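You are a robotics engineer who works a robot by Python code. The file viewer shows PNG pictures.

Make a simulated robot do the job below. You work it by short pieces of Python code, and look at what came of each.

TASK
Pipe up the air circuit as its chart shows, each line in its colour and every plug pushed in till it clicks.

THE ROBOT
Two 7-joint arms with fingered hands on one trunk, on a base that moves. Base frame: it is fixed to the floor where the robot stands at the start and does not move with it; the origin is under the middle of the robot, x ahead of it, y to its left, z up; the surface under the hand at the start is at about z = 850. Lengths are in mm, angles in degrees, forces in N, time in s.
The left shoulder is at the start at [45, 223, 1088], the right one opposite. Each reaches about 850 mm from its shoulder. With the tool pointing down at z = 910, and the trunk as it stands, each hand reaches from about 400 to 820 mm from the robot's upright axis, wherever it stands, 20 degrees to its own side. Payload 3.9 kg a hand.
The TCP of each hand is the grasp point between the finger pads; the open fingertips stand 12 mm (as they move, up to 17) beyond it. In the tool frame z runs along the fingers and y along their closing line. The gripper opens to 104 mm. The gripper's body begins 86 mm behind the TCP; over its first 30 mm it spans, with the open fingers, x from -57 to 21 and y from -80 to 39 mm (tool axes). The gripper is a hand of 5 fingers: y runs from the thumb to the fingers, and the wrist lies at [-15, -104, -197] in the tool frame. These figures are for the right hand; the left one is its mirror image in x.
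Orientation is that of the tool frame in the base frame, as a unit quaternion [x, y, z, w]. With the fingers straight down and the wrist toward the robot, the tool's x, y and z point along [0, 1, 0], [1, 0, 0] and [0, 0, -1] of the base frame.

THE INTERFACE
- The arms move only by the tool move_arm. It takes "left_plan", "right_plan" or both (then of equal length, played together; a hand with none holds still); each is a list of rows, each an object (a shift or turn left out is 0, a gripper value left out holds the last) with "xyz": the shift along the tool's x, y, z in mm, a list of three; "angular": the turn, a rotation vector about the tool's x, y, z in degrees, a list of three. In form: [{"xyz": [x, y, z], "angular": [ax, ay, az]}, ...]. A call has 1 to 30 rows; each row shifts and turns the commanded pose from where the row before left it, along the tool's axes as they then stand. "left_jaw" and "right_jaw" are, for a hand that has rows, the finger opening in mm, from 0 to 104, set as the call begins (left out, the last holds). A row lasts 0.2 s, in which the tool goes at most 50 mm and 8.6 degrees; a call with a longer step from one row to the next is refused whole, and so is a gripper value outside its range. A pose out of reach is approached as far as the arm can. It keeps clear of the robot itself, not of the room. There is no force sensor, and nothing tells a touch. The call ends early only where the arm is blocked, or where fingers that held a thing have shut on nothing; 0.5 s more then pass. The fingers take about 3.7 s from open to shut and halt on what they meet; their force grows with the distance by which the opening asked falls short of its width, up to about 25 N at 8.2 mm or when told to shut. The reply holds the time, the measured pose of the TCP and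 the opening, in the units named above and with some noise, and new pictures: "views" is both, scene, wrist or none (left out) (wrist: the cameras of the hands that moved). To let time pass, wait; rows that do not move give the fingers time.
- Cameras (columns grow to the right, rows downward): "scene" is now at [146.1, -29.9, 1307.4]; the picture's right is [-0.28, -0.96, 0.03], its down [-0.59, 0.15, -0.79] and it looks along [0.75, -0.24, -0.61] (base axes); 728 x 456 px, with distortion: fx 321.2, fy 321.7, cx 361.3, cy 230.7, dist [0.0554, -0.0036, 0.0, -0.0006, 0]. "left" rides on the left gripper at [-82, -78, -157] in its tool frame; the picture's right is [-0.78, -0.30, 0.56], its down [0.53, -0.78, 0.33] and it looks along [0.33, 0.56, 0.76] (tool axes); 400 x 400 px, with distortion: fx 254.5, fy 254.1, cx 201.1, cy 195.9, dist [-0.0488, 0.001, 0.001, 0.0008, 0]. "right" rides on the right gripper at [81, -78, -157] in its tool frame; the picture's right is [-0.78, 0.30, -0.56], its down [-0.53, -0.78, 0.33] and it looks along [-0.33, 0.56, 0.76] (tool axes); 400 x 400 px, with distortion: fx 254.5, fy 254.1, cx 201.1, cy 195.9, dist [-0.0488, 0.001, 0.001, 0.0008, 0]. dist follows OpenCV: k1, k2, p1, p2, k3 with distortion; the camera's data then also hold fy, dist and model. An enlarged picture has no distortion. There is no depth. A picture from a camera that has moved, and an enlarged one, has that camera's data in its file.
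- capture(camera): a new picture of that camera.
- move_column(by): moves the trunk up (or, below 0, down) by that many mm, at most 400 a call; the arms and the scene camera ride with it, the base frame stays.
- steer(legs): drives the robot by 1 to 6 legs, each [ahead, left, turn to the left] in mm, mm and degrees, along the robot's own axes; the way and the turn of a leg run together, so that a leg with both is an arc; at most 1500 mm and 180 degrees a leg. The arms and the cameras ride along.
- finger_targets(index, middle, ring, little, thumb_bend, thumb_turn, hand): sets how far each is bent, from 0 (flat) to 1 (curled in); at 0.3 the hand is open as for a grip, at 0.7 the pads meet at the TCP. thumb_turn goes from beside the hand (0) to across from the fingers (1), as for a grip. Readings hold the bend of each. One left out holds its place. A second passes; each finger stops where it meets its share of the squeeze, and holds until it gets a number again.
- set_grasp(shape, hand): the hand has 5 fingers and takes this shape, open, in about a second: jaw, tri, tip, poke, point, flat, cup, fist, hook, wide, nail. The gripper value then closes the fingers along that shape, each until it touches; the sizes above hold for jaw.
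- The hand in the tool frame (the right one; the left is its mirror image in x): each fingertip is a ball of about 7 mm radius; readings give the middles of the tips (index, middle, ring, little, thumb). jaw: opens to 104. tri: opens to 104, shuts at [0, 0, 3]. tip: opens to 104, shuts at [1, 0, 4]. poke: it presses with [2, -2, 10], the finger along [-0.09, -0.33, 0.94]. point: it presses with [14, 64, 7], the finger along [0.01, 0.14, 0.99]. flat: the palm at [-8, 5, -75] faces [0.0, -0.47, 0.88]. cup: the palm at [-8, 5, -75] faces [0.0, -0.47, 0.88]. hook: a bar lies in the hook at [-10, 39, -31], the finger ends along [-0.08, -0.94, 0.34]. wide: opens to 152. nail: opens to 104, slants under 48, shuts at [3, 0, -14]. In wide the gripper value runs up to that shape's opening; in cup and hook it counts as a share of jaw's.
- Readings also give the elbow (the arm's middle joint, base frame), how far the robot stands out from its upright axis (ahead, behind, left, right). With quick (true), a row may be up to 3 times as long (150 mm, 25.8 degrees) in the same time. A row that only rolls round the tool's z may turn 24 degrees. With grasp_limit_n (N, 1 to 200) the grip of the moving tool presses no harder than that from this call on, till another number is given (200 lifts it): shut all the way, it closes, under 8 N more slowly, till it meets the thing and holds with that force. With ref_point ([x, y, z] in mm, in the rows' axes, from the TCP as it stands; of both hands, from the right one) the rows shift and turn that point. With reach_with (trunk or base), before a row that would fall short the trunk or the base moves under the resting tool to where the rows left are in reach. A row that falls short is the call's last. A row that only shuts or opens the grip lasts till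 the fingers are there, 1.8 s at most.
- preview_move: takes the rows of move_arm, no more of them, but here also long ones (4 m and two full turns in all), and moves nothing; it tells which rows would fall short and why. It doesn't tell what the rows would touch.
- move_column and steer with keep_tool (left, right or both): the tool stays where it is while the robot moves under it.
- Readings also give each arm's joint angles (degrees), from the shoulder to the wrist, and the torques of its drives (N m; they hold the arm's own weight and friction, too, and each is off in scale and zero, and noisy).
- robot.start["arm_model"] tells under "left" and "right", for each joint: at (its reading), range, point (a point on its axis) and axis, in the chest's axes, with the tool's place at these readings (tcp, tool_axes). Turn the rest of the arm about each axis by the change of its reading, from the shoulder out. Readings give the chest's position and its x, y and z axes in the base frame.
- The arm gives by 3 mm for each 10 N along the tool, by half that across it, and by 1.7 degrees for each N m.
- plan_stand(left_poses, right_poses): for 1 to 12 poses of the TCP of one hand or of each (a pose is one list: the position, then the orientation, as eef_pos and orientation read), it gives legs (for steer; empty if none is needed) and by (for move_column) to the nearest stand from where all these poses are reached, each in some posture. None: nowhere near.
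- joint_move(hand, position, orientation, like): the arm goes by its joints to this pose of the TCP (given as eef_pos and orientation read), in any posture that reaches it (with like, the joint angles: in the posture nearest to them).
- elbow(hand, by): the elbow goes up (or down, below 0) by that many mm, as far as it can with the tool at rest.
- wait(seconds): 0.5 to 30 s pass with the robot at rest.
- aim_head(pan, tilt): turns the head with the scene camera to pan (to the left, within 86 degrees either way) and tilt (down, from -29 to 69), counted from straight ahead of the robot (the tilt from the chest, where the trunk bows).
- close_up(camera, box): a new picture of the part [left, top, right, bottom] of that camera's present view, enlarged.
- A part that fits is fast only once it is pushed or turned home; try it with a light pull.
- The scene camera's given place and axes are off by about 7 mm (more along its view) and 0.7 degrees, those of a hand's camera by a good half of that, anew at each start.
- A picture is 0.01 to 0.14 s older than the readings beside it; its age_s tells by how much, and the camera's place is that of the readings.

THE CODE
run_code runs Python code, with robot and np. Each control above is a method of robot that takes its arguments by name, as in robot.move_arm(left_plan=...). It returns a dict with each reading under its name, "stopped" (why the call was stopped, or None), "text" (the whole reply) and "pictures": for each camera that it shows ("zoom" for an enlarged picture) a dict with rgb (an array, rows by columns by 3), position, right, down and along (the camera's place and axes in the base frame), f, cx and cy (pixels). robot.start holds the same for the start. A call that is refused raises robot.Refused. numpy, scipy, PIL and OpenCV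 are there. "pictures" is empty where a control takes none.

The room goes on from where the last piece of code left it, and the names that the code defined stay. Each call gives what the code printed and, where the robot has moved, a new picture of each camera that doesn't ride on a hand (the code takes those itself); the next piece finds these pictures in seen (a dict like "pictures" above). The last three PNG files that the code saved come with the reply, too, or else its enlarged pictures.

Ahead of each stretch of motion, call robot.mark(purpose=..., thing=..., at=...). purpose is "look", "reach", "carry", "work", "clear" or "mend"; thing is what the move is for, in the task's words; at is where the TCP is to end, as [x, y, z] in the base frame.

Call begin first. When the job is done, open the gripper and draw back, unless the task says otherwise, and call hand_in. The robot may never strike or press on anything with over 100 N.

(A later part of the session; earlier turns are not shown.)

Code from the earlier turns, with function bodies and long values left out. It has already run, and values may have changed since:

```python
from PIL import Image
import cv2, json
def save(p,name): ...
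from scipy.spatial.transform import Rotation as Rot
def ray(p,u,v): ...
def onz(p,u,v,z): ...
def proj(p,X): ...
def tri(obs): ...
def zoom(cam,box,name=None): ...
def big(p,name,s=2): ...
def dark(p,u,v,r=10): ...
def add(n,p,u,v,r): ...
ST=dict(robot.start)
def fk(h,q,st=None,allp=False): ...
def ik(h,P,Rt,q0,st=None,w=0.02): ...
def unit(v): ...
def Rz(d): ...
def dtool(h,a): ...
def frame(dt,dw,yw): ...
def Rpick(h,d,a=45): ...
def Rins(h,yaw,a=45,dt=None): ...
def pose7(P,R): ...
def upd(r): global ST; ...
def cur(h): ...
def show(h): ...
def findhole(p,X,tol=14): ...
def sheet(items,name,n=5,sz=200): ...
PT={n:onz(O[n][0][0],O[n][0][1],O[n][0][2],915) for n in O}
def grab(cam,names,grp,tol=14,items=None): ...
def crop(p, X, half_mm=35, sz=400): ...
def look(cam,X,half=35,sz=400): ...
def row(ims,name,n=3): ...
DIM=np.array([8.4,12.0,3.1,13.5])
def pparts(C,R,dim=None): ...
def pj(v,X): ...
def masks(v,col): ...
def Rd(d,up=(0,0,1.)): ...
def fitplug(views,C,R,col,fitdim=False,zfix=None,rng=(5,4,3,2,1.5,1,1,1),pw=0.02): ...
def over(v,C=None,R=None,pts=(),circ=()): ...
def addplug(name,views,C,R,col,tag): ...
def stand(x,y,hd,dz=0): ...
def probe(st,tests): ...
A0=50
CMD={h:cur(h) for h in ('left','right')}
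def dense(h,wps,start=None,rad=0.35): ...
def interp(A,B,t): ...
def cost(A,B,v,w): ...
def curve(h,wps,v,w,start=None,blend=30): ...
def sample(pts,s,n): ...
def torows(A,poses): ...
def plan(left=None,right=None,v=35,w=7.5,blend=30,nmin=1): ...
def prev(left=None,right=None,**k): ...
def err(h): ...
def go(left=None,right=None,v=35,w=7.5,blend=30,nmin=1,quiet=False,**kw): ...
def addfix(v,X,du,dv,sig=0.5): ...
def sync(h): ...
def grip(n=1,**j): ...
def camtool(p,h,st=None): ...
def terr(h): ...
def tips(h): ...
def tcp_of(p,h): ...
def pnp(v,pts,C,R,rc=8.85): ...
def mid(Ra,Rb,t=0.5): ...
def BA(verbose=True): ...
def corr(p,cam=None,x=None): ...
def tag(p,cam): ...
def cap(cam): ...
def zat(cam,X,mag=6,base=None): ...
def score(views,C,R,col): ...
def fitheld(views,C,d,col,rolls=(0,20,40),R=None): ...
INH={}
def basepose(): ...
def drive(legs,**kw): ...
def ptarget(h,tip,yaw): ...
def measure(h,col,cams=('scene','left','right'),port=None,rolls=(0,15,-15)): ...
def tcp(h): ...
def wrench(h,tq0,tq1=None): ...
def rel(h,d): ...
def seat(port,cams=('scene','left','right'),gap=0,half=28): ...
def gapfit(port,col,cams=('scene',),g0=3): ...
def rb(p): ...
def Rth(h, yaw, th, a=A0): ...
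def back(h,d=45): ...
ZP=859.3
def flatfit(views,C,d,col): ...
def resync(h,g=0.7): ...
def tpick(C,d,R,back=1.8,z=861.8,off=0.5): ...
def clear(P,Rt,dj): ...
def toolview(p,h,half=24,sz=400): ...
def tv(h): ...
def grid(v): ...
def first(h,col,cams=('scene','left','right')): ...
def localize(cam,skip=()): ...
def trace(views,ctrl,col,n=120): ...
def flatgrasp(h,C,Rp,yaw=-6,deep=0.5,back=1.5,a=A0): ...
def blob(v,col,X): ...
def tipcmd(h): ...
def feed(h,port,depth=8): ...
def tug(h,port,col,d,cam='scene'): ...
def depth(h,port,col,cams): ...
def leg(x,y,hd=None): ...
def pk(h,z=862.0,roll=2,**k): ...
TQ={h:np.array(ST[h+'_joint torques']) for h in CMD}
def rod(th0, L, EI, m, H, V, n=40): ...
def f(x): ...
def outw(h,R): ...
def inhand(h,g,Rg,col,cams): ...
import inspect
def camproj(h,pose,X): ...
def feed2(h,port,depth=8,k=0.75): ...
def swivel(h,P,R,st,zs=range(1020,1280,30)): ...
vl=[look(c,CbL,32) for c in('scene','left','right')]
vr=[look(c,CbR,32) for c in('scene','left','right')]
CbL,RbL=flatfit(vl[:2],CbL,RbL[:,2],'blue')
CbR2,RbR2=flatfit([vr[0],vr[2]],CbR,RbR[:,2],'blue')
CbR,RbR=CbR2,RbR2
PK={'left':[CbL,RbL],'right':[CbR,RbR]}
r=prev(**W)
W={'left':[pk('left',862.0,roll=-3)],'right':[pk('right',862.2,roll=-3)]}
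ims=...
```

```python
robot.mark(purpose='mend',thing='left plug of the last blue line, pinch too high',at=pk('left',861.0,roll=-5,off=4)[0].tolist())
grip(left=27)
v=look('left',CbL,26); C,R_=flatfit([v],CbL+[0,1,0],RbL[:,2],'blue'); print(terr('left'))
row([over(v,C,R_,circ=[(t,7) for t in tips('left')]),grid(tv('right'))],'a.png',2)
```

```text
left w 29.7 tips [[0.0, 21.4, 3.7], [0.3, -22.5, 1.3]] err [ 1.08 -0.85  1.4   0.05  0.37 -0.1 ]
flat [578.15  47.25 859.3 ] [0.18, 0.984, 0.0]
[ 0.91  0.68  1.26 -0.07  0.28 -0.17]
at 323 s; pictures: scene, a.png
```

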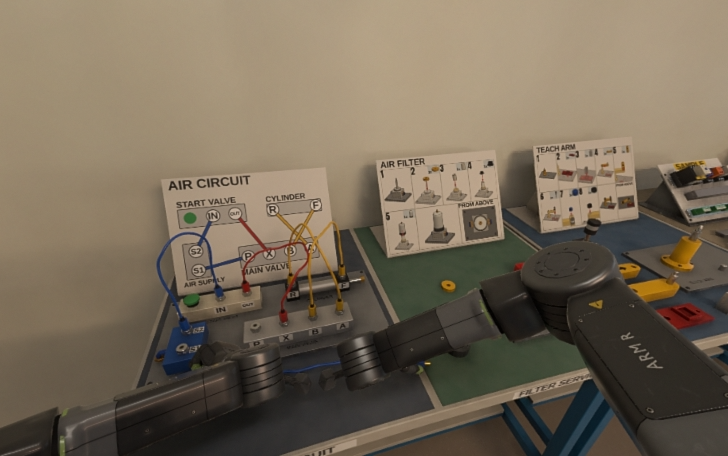

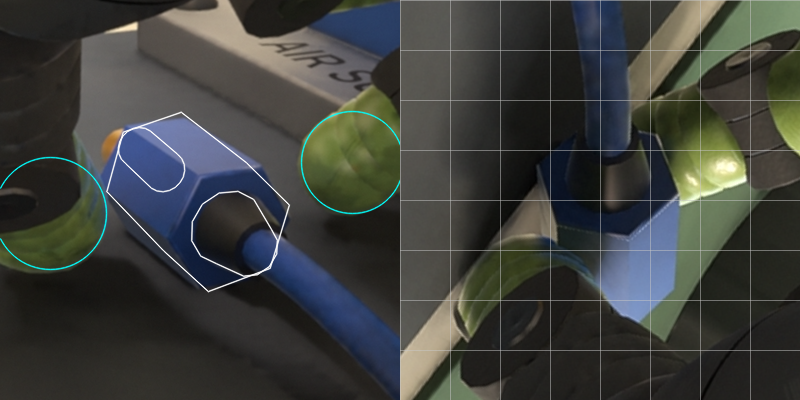

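```python
PK['left']=[np.array([577.6,46.8,ZP]),RbL]
go(left=[pk('left',859.6,roll=-4,off=3)],v=6)
grip(left=0)
for h in PK: print(h,ST[h+'_gripper_width'],terr(h),err(h),[t.round(1) for t in tips(h)])
row([grid(tv(h)) for h in PK]+[look('left',CbL,24)],'a.png',3)
```

```text
left at [580.7, 42.3, 863.5] err [ 0.61 -0.82  3.9   0.35  0.18  0.52] w 27.9 q [66.5, 17.3, -94.3, 84.9, 16.7, -99.6, 61.6]
left w 9.7 tips [[-1.5, 11.0, 4.3], [4.2, -12.9, 1.8]] err [ 0.41 -2.12  1.9   0.24 -0.01  0.36]
left 9.7 [ 1.29 -1.22  2.63  0.18 -0.07  0.43] [ 0.41 -2.12  1.9   0.24 -0.01  0.36] [array([592.8,  42.6, 858.8]), array([568.8,  47.3, 862.7])]
right 12.8 [ 0.28 -0.17  1.8   0.18  0.04  0.34] [-0.11  0.47 -1.1   0.22  0.05  0.35] [array([ 494.2, -368.9,  860.9]), array([ 470.8, -360.8,  861.8])]
at 325 s; pictures: scene, a.png
```

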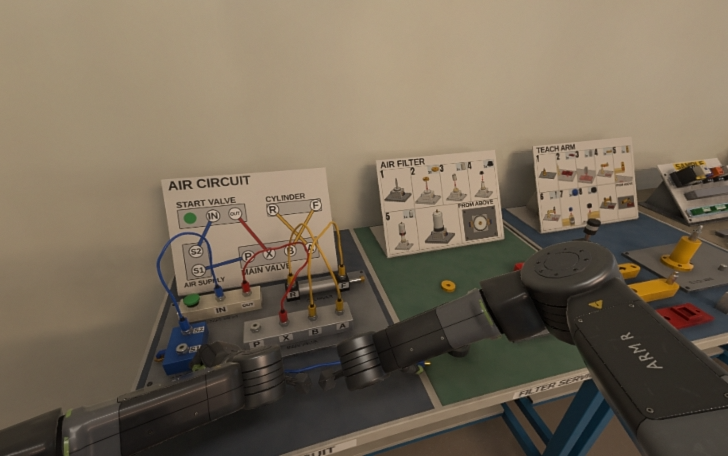

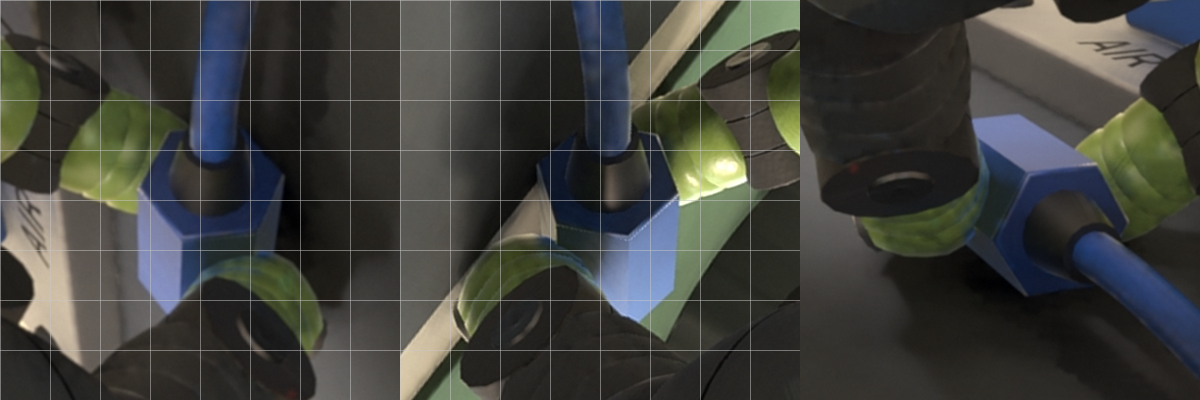

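```python
robot.mark(purpose='mend',thing='last blue line: lift it by one plug so that the other stands up',at=[550,-95,1195])
grip(left=32)
go(left=[back('left',40)],right=rel('right',[1,3,14]),v=10)
print(ST['right_gripper_width'],ST['right_fingertips'][0],ST['right_fingertips'][4])
W={'left':[(np.array([545,60,965.]),Rth('left',8,40)),(np.array([525,125,945.]),Rins('left',25,A0))],
   'right':[(np.array([490,-335,1000.]),Rth('right',-20,8)),(np.array([515,-230,1115.]),Rth('right',-18,20)),(np.array([535,-110,1185.]),Rth('right',-15,30))]}
r=prev(**W); row([grid(tv('right')),look('left',CbL,40)],'a.png',2)
```

```text
left w 37.5 tips [[0.4, 23.5, 3.2], [2.9, -26.7, 1.9]] err [0.51 0.18 3.7  0.35 0.18 0.52]
left at [574.6, 17.4, 890.6] err [-1.12 -0.29  0.43  0.25  0.29  0.47] w 31.5 q [68.2, 14.4, -92.4, 85.7, 17.9, -103.7, 60.3]
right at [484.8, -360.0, 874.0] err [ 0.49 -1.03 -2.2   0.14  0.17  0.38] w 12.8 q [86.1, 27.8, -120.1, 98.4, -139.5, 98.0, -94.1]
12.8 [0.6, 12.2, 4.3] [-0.4, -13.1, 3.2]
14 every row is in reach
left fingertips at the last pose, as now bent (base frame): [[548.0, 132.0, 943.0], [504.0, 160.0, 968.0], [494.0, 174.0, 961.0], [488.0, 185.0, 957.0], [504.0, 112.0, 943.0]]
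right fingertips at the last pose, as now bent (base frame): [[548.0, -113.0, 1180.0], [533.0, -107.0, 1244.0], [527.0, -122.0, 1253.0], [523.0, -132.0, 1260.0], [522.0, -108.0, 1182.0]]
at 328 s; pictures: scene, a.png
```

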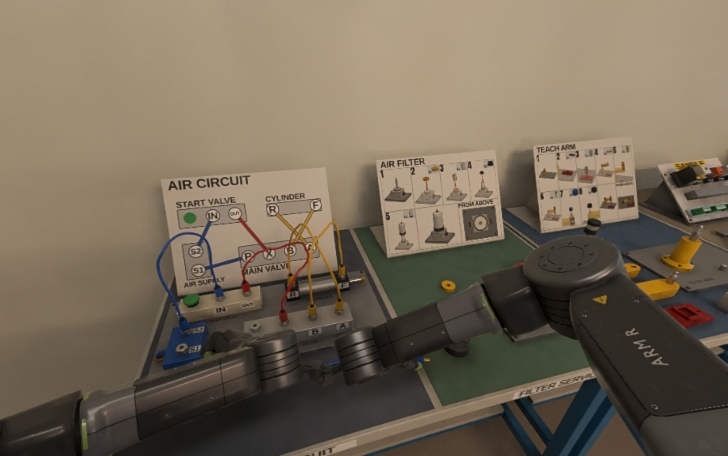

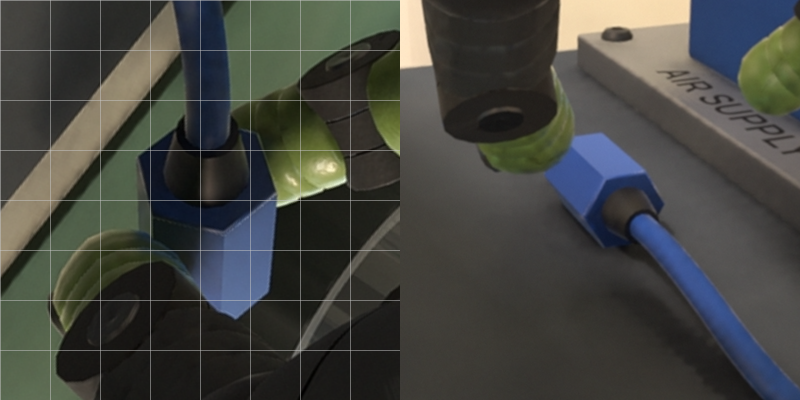

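```python
go(**W,v=26,w=6.5)
for c in('scene','left','right'): localize(c)
X=np.array([570,25,875.]); vs=[look(c,X,70) for c in('scene','left','right')]
row(vs+[grid(tv('right'))],'a.png',4)
```

```text
left at [525.9, 124.8, 944.6] err [ 0.9  -0.2  -0.4   0.02  0.2  -0.04] w 31.5 q [25.5, 68.5, -49.6, 123.8, 11.7, -40.3, 124.2]
right at [535.2, -111.1, 1184.6] err [ 0.2  -1.1  -0.4  -0.07 -0.06  0.24] w 12.8 q [113.7, 10.7, -91.0, 87.2, -105.7, 98.6, -102.1]
scene ['P'] [ 0.01  0.03 -0.01 -0.01  0.   -0.  ] chi2 0.0
left ['S1', 'P'] [-0.7   0.15  0.68 -0.01 -0.14 -0.08] chi2 2.3
right ['P'] [-0.18  0.04 -0.09 -0.01 -0.04 -0.01] chi2 0.1
at 334 s; pictures: scene, a.png
```

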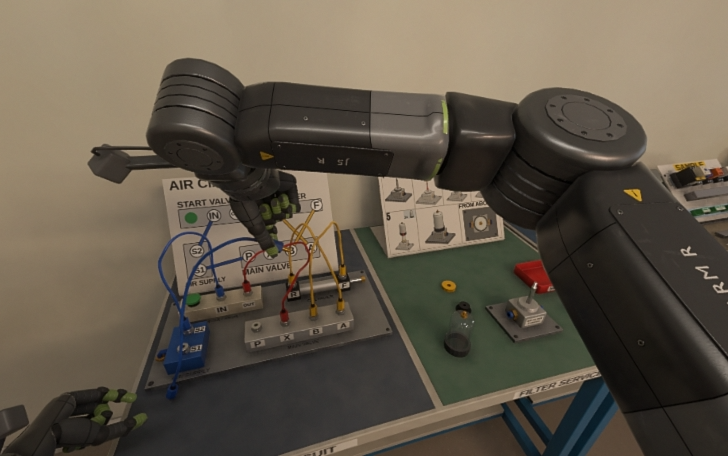

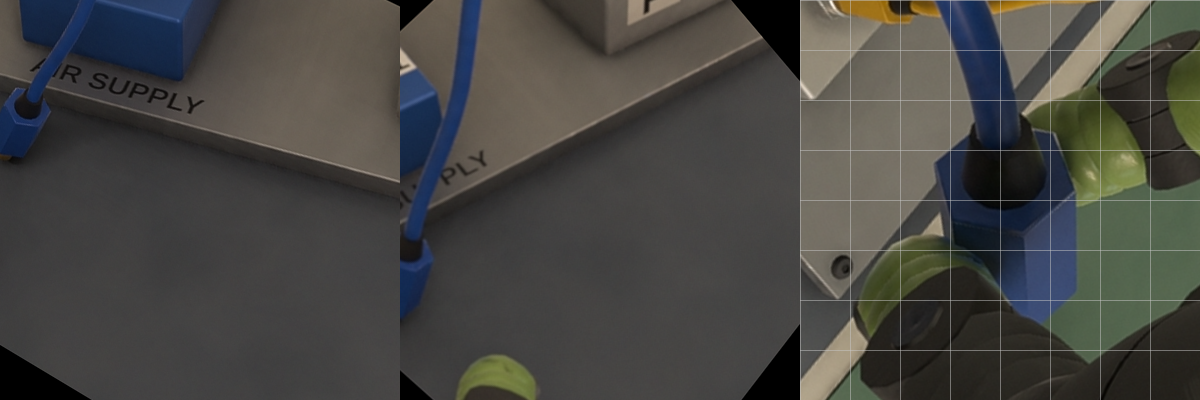

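```python
X=tri([(vs[0],20,128),(vs[1],6,285)]) if True else None
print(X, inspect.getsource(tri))
X=np.array(X[0] if isinstance(X,tuple) else X)
vs=[look(c,X,36) for c in('scene','left','right')]; row(vs,'a.png',3)
Image.fromarray(cv2.resize(cap('left')['rgb'],(800,800),interpolation=cv2.INTER_CUBIC)).save('b.png')
```

```text
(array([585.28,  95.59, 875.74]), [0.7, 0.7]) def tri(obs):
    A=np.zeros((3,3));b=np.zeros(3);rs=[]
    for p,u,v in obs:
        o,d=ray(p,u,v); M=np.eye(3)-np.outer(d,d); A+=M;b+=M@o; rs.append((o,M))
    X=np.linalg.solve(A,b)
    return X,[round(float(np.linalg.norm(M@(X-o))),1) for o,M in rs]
at 334 s; pictures: a.png, b.png
```

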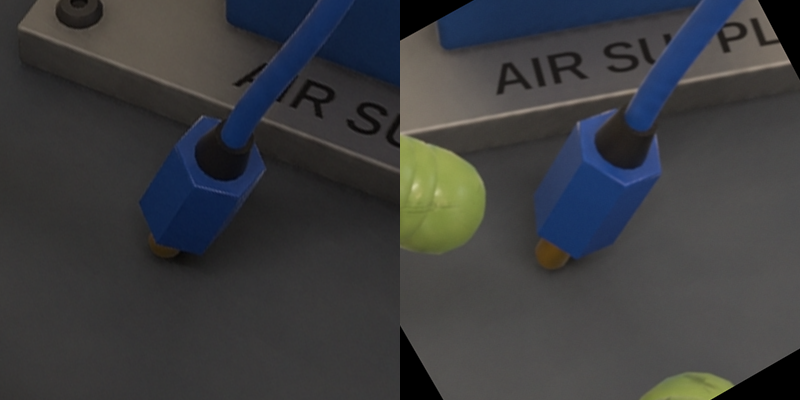

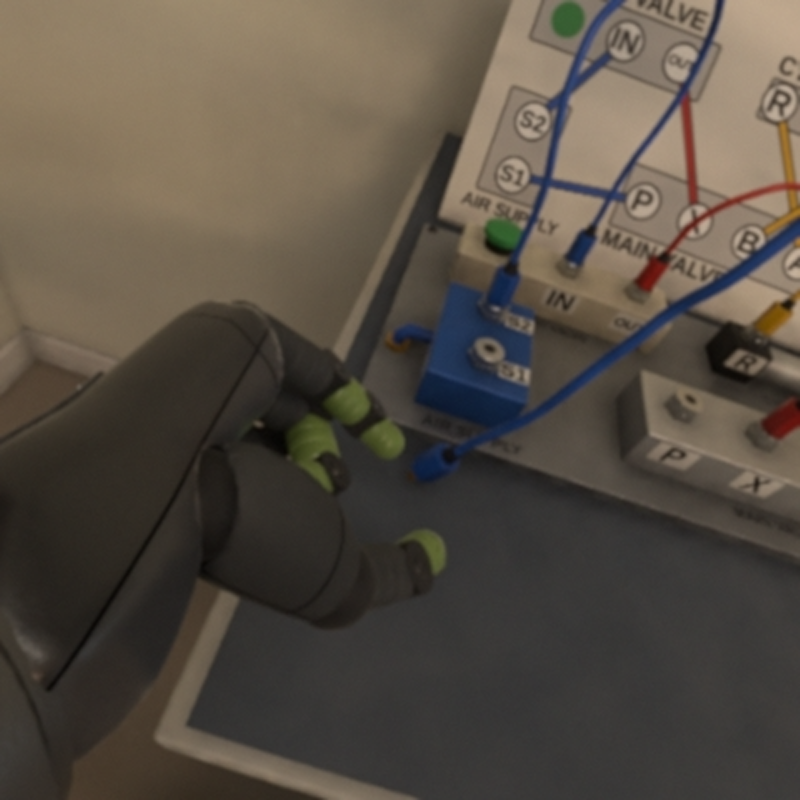

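```python
tp=onz(vs[0],164,244,854.0); tp2=onz(vs[1],152,255,854.0); print(tp,tp2)
rear=tri([(vs[0],222,156),(vs[1],221,147)]); print(rear)
res=[]
for dx in(-0.15,0,0.1):
    d=unit([dx,0.42,-0.9]); C0=tp-d*22.5
    g,Rg=fitheld(vs[:2],C0,d,'blue',rolls=(0,15,30,45)); res.append((score(vs[:2],g,Rg,'blue'),g,Rg))
s,g,Rg=max(res,key=lambda o:o[0])
row([over(v,g,Rg) for v in vs[:2]],'a.png',2)
for y in(-20,10,40):
    P,R=flatgrasp('left',g,Rg,y,deep=0.2,back=1.2); print(y,P,R[:,2].round(2),R[:,1].round(2), 'knuckle',P+R@[0,48,-35],P+R@[0,48,-70],'little',P+R@[58,20,-60],P+R@[58,35,-80]); print(ik('left',P,R,np.array(ST['left_joint angles'])))
print('block corners',onz(vs[1],41,48,858),onz(vs[0],228,22,858))
```

```text
[590.31 104.7  854.  ] [590.75 103.44 854.  ]
(array([585.74,  91.55, 888.99]), [0.1, 0.1])
held C [586.93  96.02 878.02] d [0.131, 0.339, -0.932] tilt 21.3 tip [590.2  104.48 854.78] scores [437, 437, 437, 437]
held C [586.92  96.02 878.03] d [0.131, 0.338, -0.932] tilt 21.3 tip [590.2  104.46 854.78] scores [437, 427, 424, 424]
held C [586.92  96.02 878.02] d [0.131, 0.339, -0.932] tilt 21.3 tip [590.19 104.47 854.78] scores [437, 424, 421, 427]
closing line [ 0.75 -0.65 -0.13] azimuth -40.92807742413448
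-20 [588.46  96.21 882.01] [-0.41 -0.3  -0.86] [ 0.75 -0.65 -0.13] knuckle [638.88  75.65 905.77] [653.34  86.27 935.83] little [658.27 141.86 902.17] [677.77 138.19 917.38]
(array([ 48.69,  34.81, -40.13,  65.83,  85.36, -73.62, -12.16]), np.float64(0.07727407256181415))
closing line [0.94 0.26 0.23] azimuth 15.772087426319207
10 [586.14  97.22 882.05] [ 0.33 -0.47 -0.82] [0.94 0.26 0.23] knuckle [619.48 126.49 921.55] [607.84 143.07 950.1 ] little [578.68 179.65 904.72] [586.08 193.09 924.46]
(array([ 36.27,  52.96, -60.51, 107.85,   4.6 , -44.71, 103.46]), np.float64(0.005122647788452264))
closing line [0.94 0.26 0.23] azimuth 15.772087426319207
40 [586.14  97.22 882.05] [ 0.33 -0.47 -0.82] [0.94 0.26 0.23] knuckle [619.48 126.49 921.55] [607.84 143.07 950.1 ] little [578.68 179.65 904.72] [586.08 193.09 924.46]
(array([ 36.27,  52.96, -60.51, 107.85,   4.6 , -44.71, 103.46]), np.float64(0.005122647788452264))
block corners [644.79 109.76 858.  ] [643.69 112.59 858.  ]
at 334 s; pictures: a.png
```

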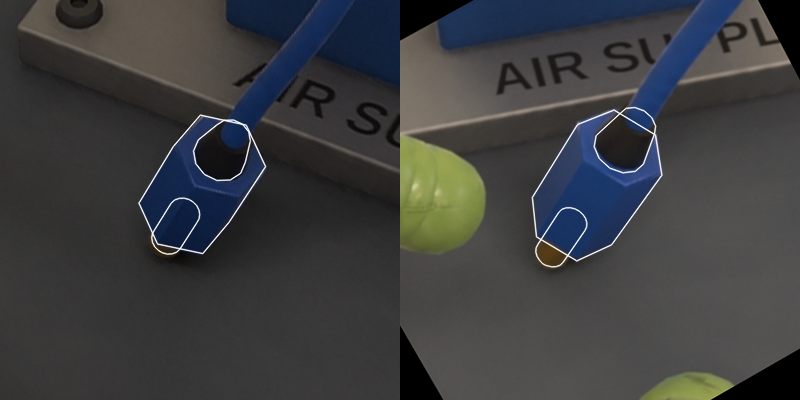

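```python
P,R=flatgrasp('left',g,Rg,15,deep=0.2,back=1.2)
W={'left':[(P-R[:,2]*28,R),(P,R)]}
r=prev(**W); assert 'every row' in r['text']
robot.mark(purpose='reach',thing='standing plug of the last blue line',at=P.tolist())
go(**W,v=16,blend=15)
for c in('scene','left'): localize(c)
o,ims,g2,R2=inhand('left',g,Rg,'blue',('scene','left')); row(ims+[grid(tv('left'))],'a.png',3)
```

```text
closing line [0.94 0.26 0.23] azimuth 15.772087426319207
5 every row is in reach
left fingertips at the last pose, as now bent (base frame): [[610.0, 102.0, 884.0], [566.0, 126.0, 915.0], [558.0, 142.0, 912.0], [554.0, 154.0, 912.0], [565.0, 89.0, 874.0]]
left at [586.1, 97.7, 881.8] err [-0.04  0.48 -0.25 -0.07  0.42  0.22] w 31.5 q [35.7, 53.3, -59.6, 108.1, 5.3, -44.6, 102.9]
scene ['P'] [-0.    0.03 -0.01 -0.01 -0.   -0.  ] chi2 0.0
left ['S1', 'P'] [ 0.12  0.16 -0.57 -0.    0.05  0.01] chi2 0.5
held C [588.52  96.8  875.44] d [0.119, 0.347, -0.93] tilt 21.5 tip [591.49 105.46 852.23] scores [380]
out,y,axial [1.38 0.3  3.06] terr [ 0.12  1.37 -0.56 -0.01  0.45  0.11]
at 335 s; pictures: scene, a.png
```

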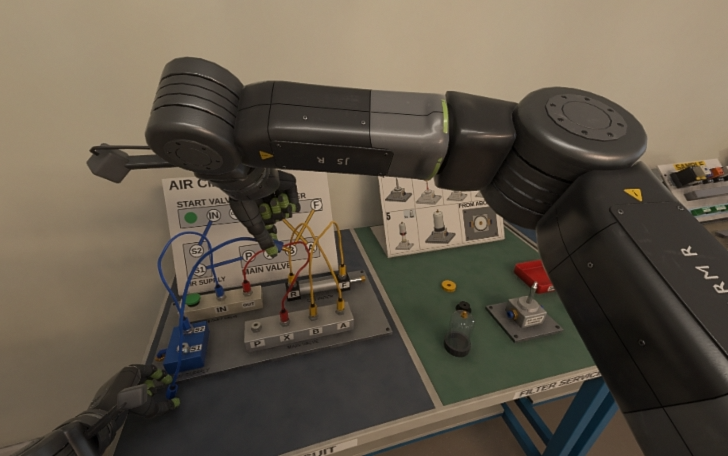

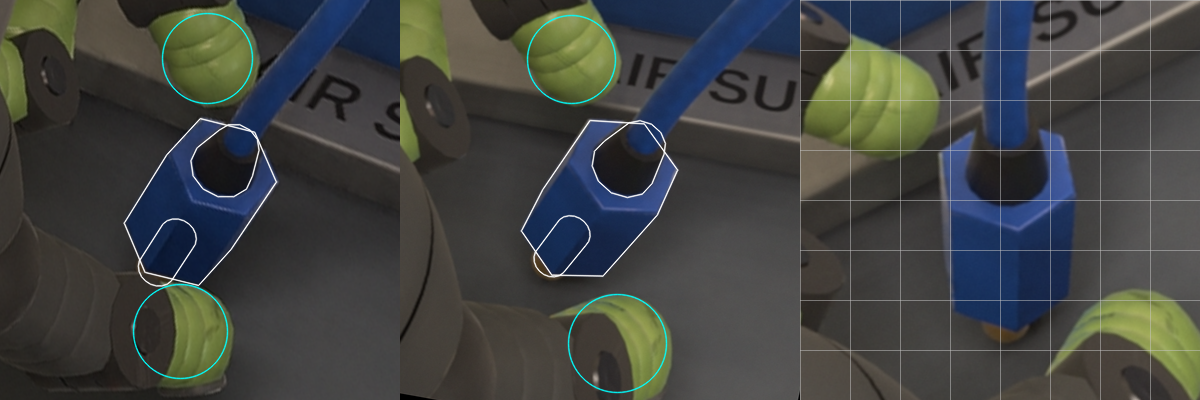

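```python
P2=P+outw('left',R)*1.0+Rg[:,2]*0.8
go(left=[(P2,R)],left_jaw=0)
upd(robot.wait(seconds=1.0))
print(ST['left_gripper_width'],ST['left_fingertips'][0],ST['left_fingertips'][4])
o,ims,g2,R2=inhand('left',g2,R2,'blue',('scene','left')); row(ims+[grid(tv('left')),grid(tv('right'))],'a.png',4)
```

```text
left at [585.6, 97.0, 881.2] err [-0.97  0.41  0.18 -0.07  0.42  0.22] w 13.6 q [35.6, 53.0, -59.6, 107.9, 5.2, -44.6, 102.9]
7.2 [-1.1, 9.1, 3.5] [1.3, -13.8, 1.9]
held C [585.01  94.94 877.37] d [0.202, 0.385, -0.9] tilt 25.8 tip [590.05 104.55 854.9 ] scores [191]
out,y,axial [-0.77 -3.26 -0.18] terr [ 0.62  0.25 -0.46 -0.09  0.37  0.13]
at 337 s; pictures: scene, a.png
```

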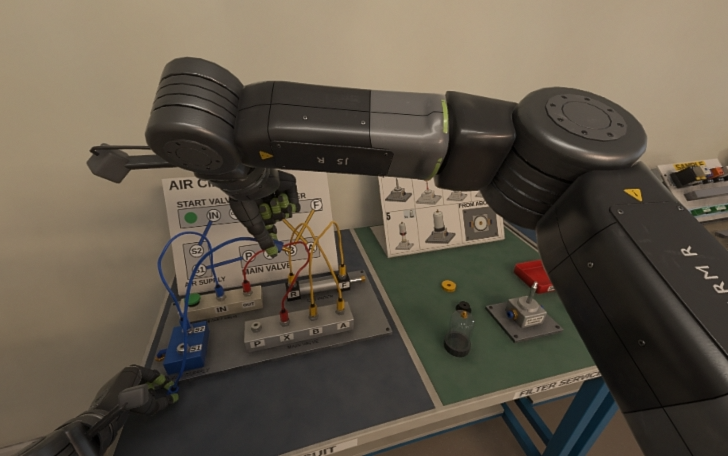

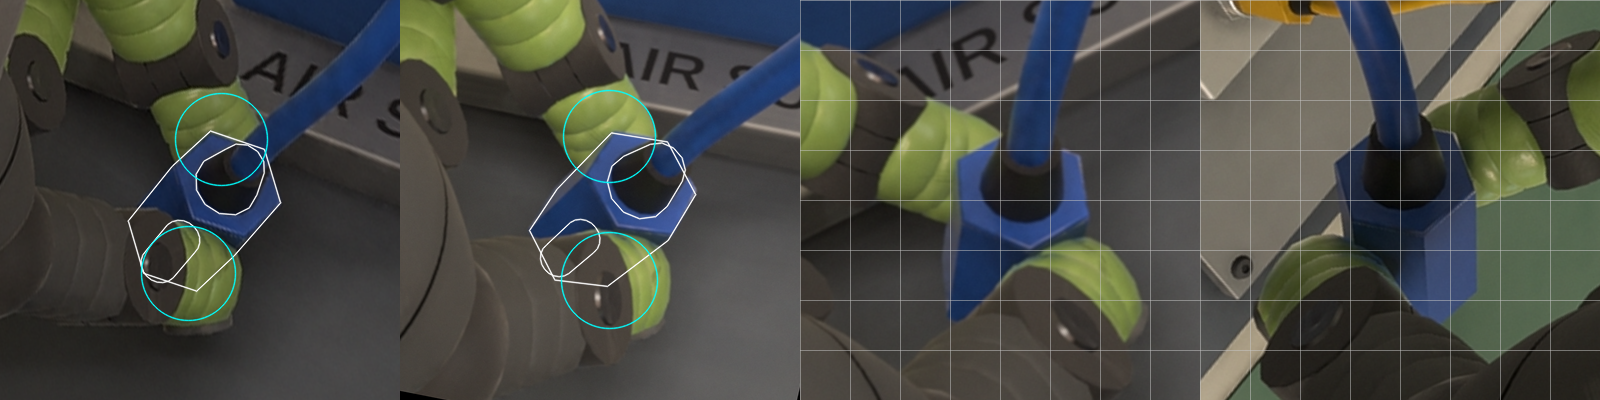

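```python
W={'left':[(CMD['left'][0]+[0,-3,30],CMD['left'][1]),(np.array([606,88,958.]),Rins('left',28,A0))],
   'right':[(np.array([560,-105,1110.]),Rth('right',-20,58)),(np.array([598,-65,1005.]),Rins('right',-25,A0))]}
r=prev(**W); assert 'every row' in r['text']
robot.mark(purpose='carry',thing='last blue line to ports S1 and P',at=(PT['S1']+[0,0,33]).tolist())
go(**W,v=22,w=6)
for c in('scene','left','right'): localize(c)
ims=first('left','blue')+[grid(tv('left'))]+first('right','blue')+[grid(tv('right'))]; row([i if i is not None else np.zeros((400,400,3),np.uint8) for i in ims],'a.png',4)
```

```text
10 every row is in reach
left fingertips at the last pose, as now bent (base frame): [[616.0, 89.0, 956.0], [580.0, 127.0, 986.0], [570.0, 140.0, 980.0], [565.0, 150.0, 974.0], [594.0, 80.0, 956.0]]
right fingertips at the last pose, as now bent (base frame): [[611.0, -67.0, 1003.0], [574.0, -110.0, 1037.0], [566.0, -123.0, 1027.0], [560.0, -133.0, 1021.0], [587.0, -58.0, 1002.0]]
left at [606.5, 88.8, 958.9] err [0.5  0.8  0.9  0.03 0.08 0.24] w 6.8 q [38.2, 53.6, -51.6, 111.1, 19.0, -48.0, 114.3]
right at [597.7, -65.3, 1004.7] err [-0.3  -0.3  -0.3   0.06  0.19  0.23] w 12.9 q [74.2, 28.1, -87.7, 101.1, -156.9, 51.8, -50.5]
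scene ['S1'] [-0.01  0.03 -0.02 -0.01 -0.01 -0.  ] chi2 0.0
left ['P'] [ 0.24  0.33 -0.21 -0.04  0.04  0.01] chi2 0.4
right ['S1'] [-0.04 -0.01 -0.01  0.   -0.01  0.  ] chi2 0.0
held C [606.25  85.5  952.82] d [0.018, 0.096, -0.995] tilt 5.6 tip [606.69  87.9  927.99] scores [305, 302, 300, 304]
left in hand [ 2.47 -0.95  5.11] [0.81 0.06 0.58] roll 25.974838801186124
held C [605.98 -64.13 997.27] d [0.361, 0.05, -0.931] tilt 21.3 tip [614.97 -62.89 974.04] scores [88, 87, 164, 86]
right in hand [-3.24  6.86  8.15] [-0.59  0.31  0.75] roll 40.72730801717559
at 341 s; pictures: scene, a.png
```

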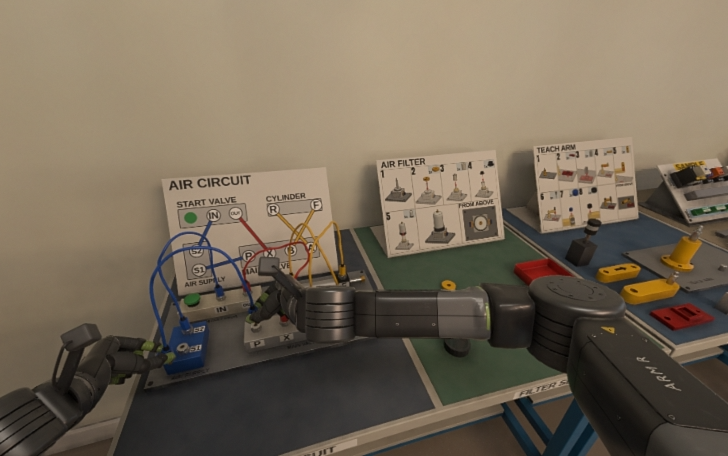

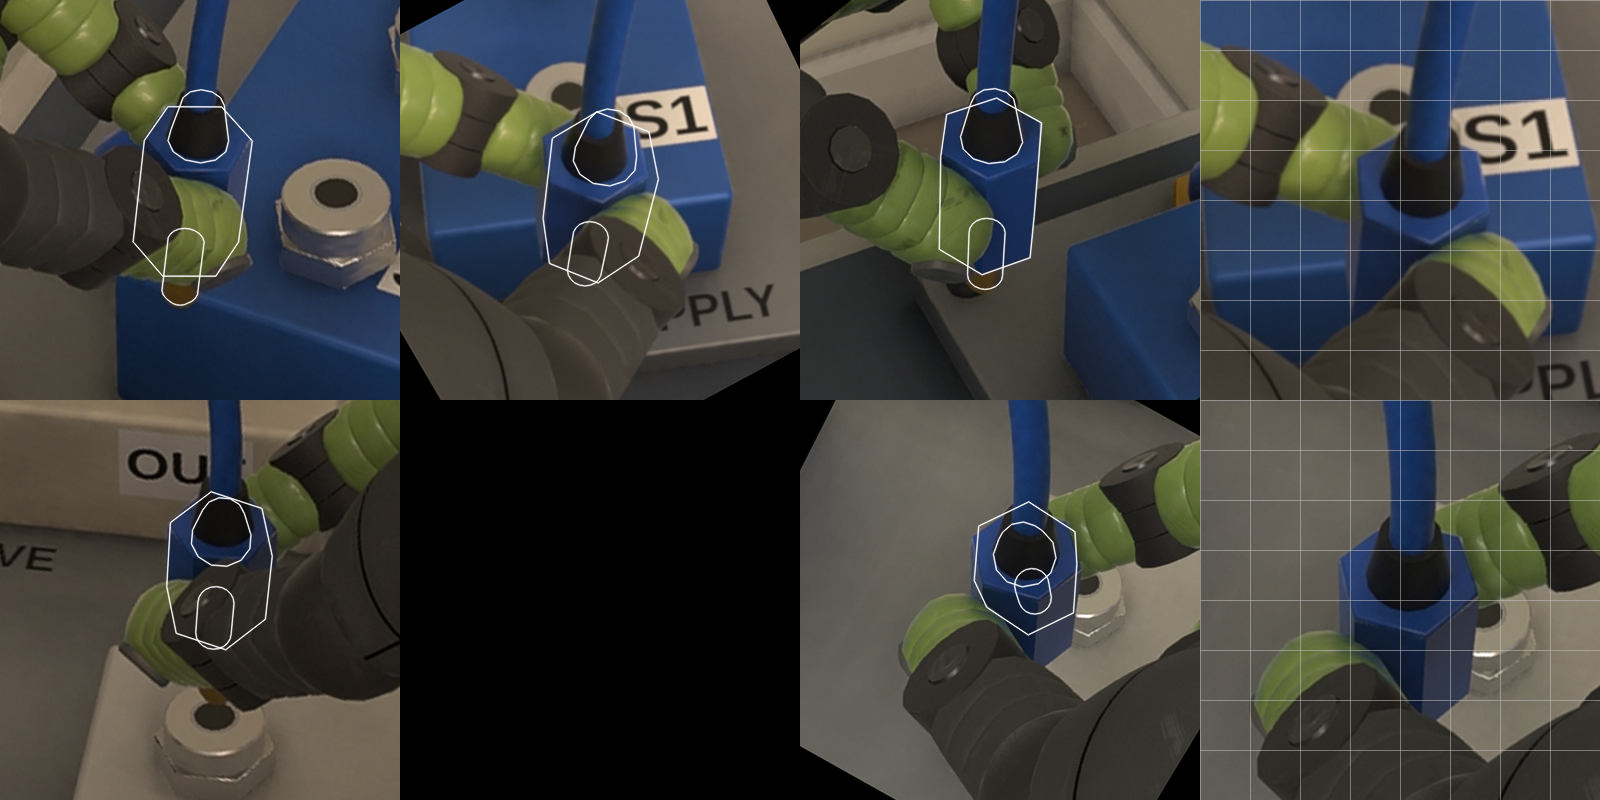

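```python
h='left'; p,R=CMD[h]; C=p+R@[0,0,5]; vs=[look(c,C-[0,0,5],32) for c in('scene','left','right')]
rear=tri([(vs[0],199,139),(vs[1],195,155),(vs[2],193,143)]); tip=tri([(vs[0],181,296),(vs[2],183,281)]); print(rear,tip,np.linalg.norm(rear[0]-tip[0]),unit(tip[0]-rear[0]))
row([cv2.resize(v['rgb'][60:330,65:335],(540,540),interpolation=cv2.INTER_CUBIC) for v in vs],'a.png',3)
```

```text
(array([607.43,  85.07, 963.12]), [0.4, 0.5, 0.7]) (array([606.06,  87.27, 928.57]), [0.1, 0.1]) 34.645290111111876 [-0.04  0.06 -1.  ]
at 341 s; pictures: a.png
```

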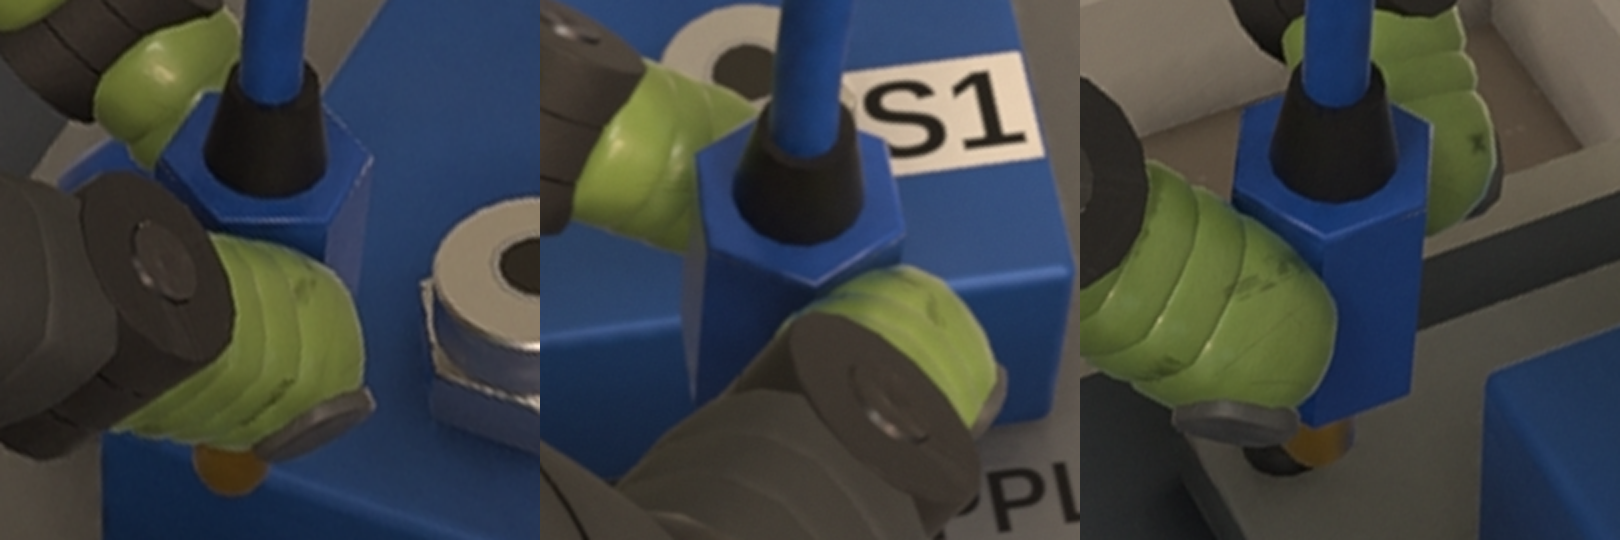

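```python
def setinh(h,tip,d):
    p,R=CMD[h]; d=unit(d); Rw=R@INH[h][1]; Rw=Rot.from_rotvec(np.cross(Rw[:,2],d)).as_matrix()@Rw; Rw=Rot.from_rotvec(np.cross(Rw[:,2],d)).as_matrix()@Rw
    C=np.array(tip)-d*(DIM[1]+DIM[3]); INH[h]=(R.T@(C-p),R.T@Rw); print(h,'in hand',INH[h][0],INH[h][1][:,2]); return C,Rw
setinh('left',[606.4,87.6,927.6],[-0.02,0.075,-1])
YS=28; pS=ptarget('left',PT['S1']+[0,0,5],YS)
W={'left':[(pS[0]+[-10,2,8],pS[1]),pS]}
r=prev(**W); assert 'every row' in r['text']
go(**W,v=14,blend=8)
for c in('scene','left','right'): localize(c,skip=('S1',))
vs=[look(c,PT['S1']+[0,0,20],26,520) for c in('scene','left','right')]
p,R=CMD['left']; row(vs+[over(v,p+R@INH['left'][0],R@INH['left'][1],pts=[PT['S1']]) for v in vs],'a.png',3)
```

```text
left in hand [ 2.68 -0.27  5.41] [0.81 0.02 0.58]
2 every row is in reach
left fingertips at the last pose, as now bent (base frame): [[666.0, 81.0, 941.0], [630.0, 126.0, 970.0], [621.0, 138.0, 961.0], [615.0, 146.0, 954.0], [645.0, 71.0, 942.0]]
left at [656.1, 80.8, 942.6] err [-0.59  0.87 -0.61  0.07  0.13 -0.05] w 6.8 q [41.1, 47.7, -52.9, 97.7, 20.8, -38.3, 112.2]
scene not localized
left ['P'] [-0.47  0.56  0.   -0.05 -0.04  0.05] chi2 0.9
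right not localized
at 342 s; pictures: scene, a.png
```

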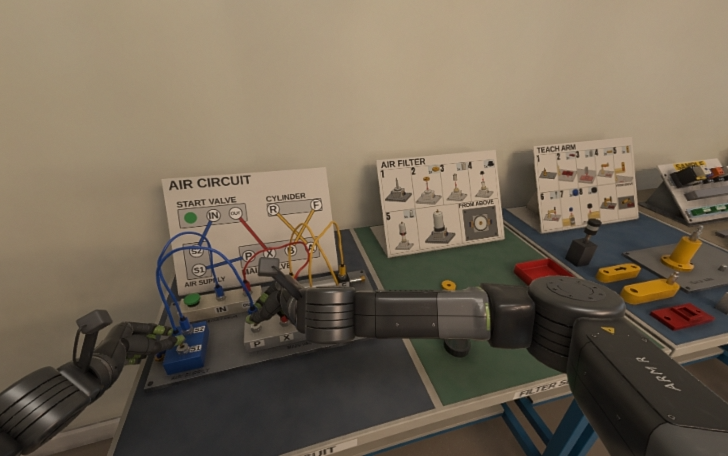

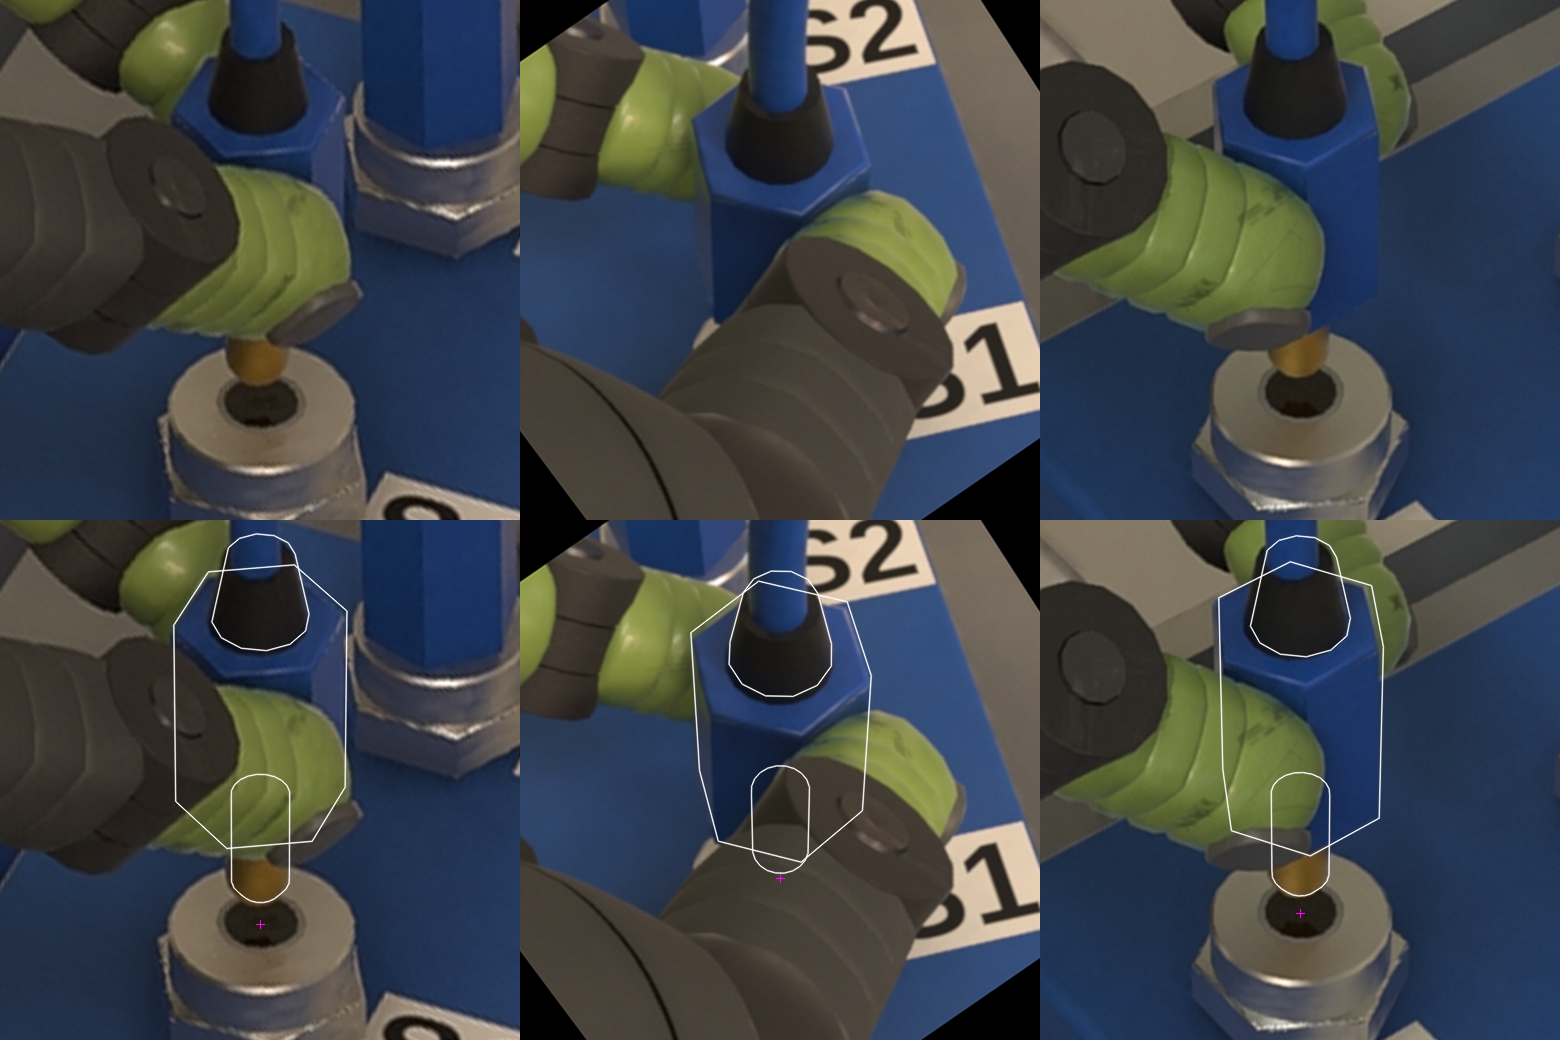

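```python
setinh('left',PT['S1']+[-0.1,0.3,4.7],[0,0,-1]); feed2('left','S1'); row(seat('S1')+[grid(tv('left'))],'a.png',4)
```

```text
left in hand [ 3.1  -0.21  5.33] [0.81 0.02 0.58]
left at [656.6, 80.2, 932.7] err [-0.19  0.57  2.19  0.02 -0.14  0.  ] w 6.9 q [39.9, 47.0, -52.5, 96.6, 19.4, -37.0, 112.4]
force [ 2.49 -2.77 -5.14] [1.01 1.46 0.74 0.01 0.05 0.05]
at 344 s; pictures: scene, a.png
```

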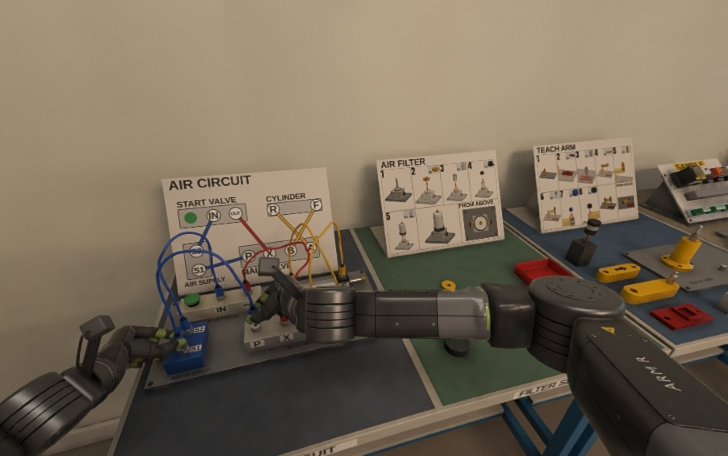

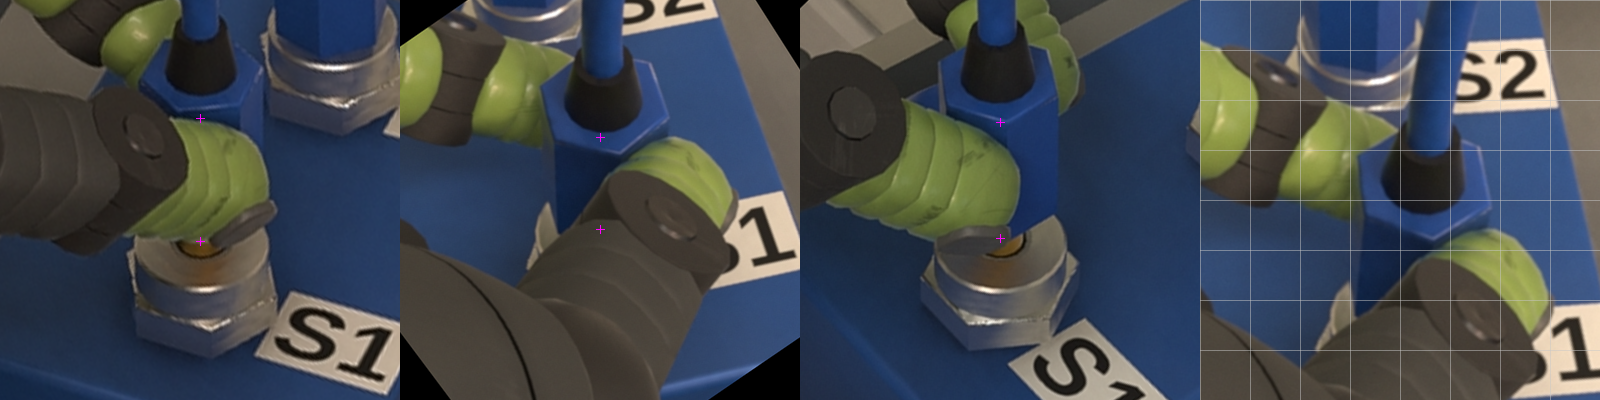

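```python
go(left=rel('left',[-1.0,-0.5,-15.5]),v=3)
print(wrench('left',TQ['left']),terr('left')); row(seat('S1')+[grid(tv('left'))],'a.png',4)
```

```text
left at [657.2, 81.2, 922.4] err [ 1.41  2.07  7.39 -0.17 -0.56  0.19] w 6.8 q [38.5, 46.1, -51.9, 95.2, 17.5, -35.5, 112.7]
[-4.7  -2.05 -9.42] [ 2.75  2.7   6.47 -0.16 -0.46  0.11]
at 346 s; pictures: scene, a.png
```

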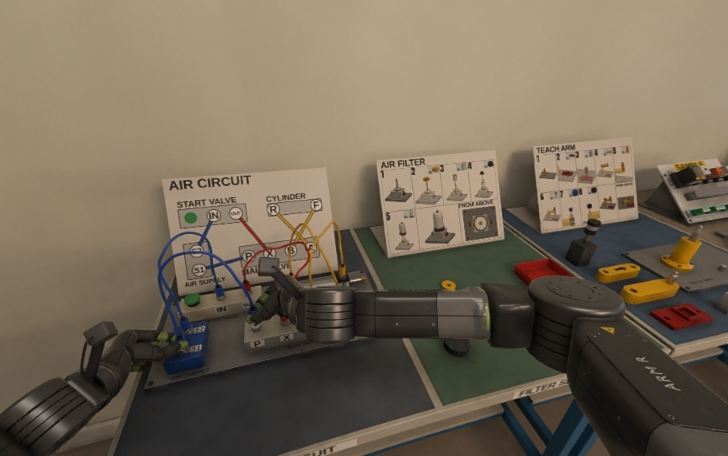

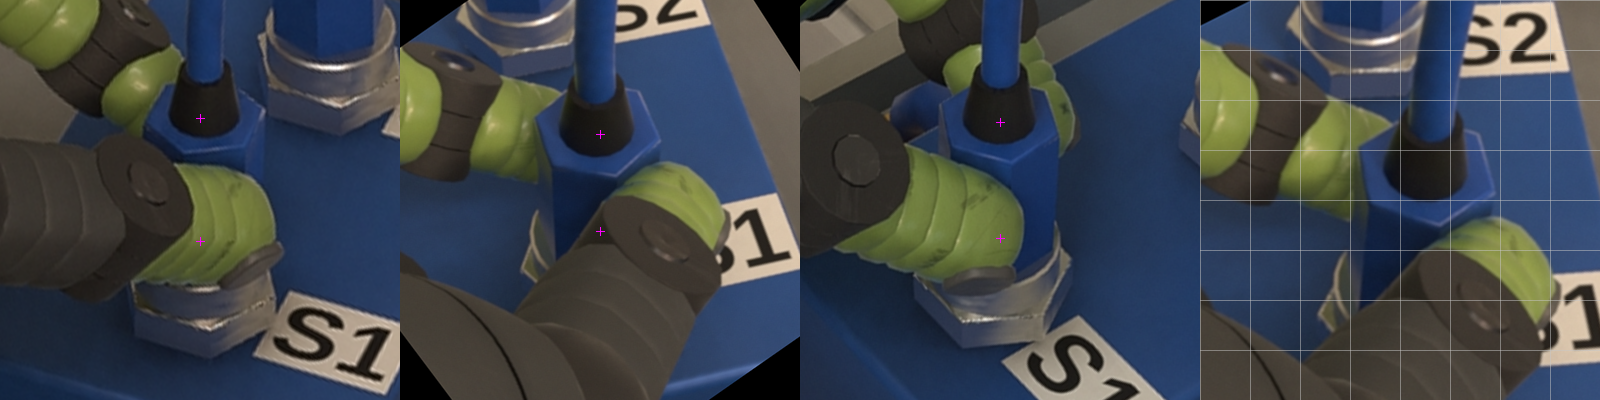

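```python
go(left=rel('left',[-1.2,-0.8,-3.5]),v=3)
print(wrench('left',TQ['left']),terr('left')); row(seat('S1')+[grid(tv('left'))]+seat('S2'),'a.png',4)
```

```text
left at [656.8, 81.2, 921.9] err [ 2.21  2.87 10.39 -0.26 -0.81  0.11] w 6.9 q [38.1, 46.0, -51.6, 95.2, 16.9, -35.3, 112.9]
[ -2.07  -4.34 -15.52] [ 2.94  3.25  9.56 -0.22 -0.86  0.23]
at 346 s; pictures: scene, a.png
```

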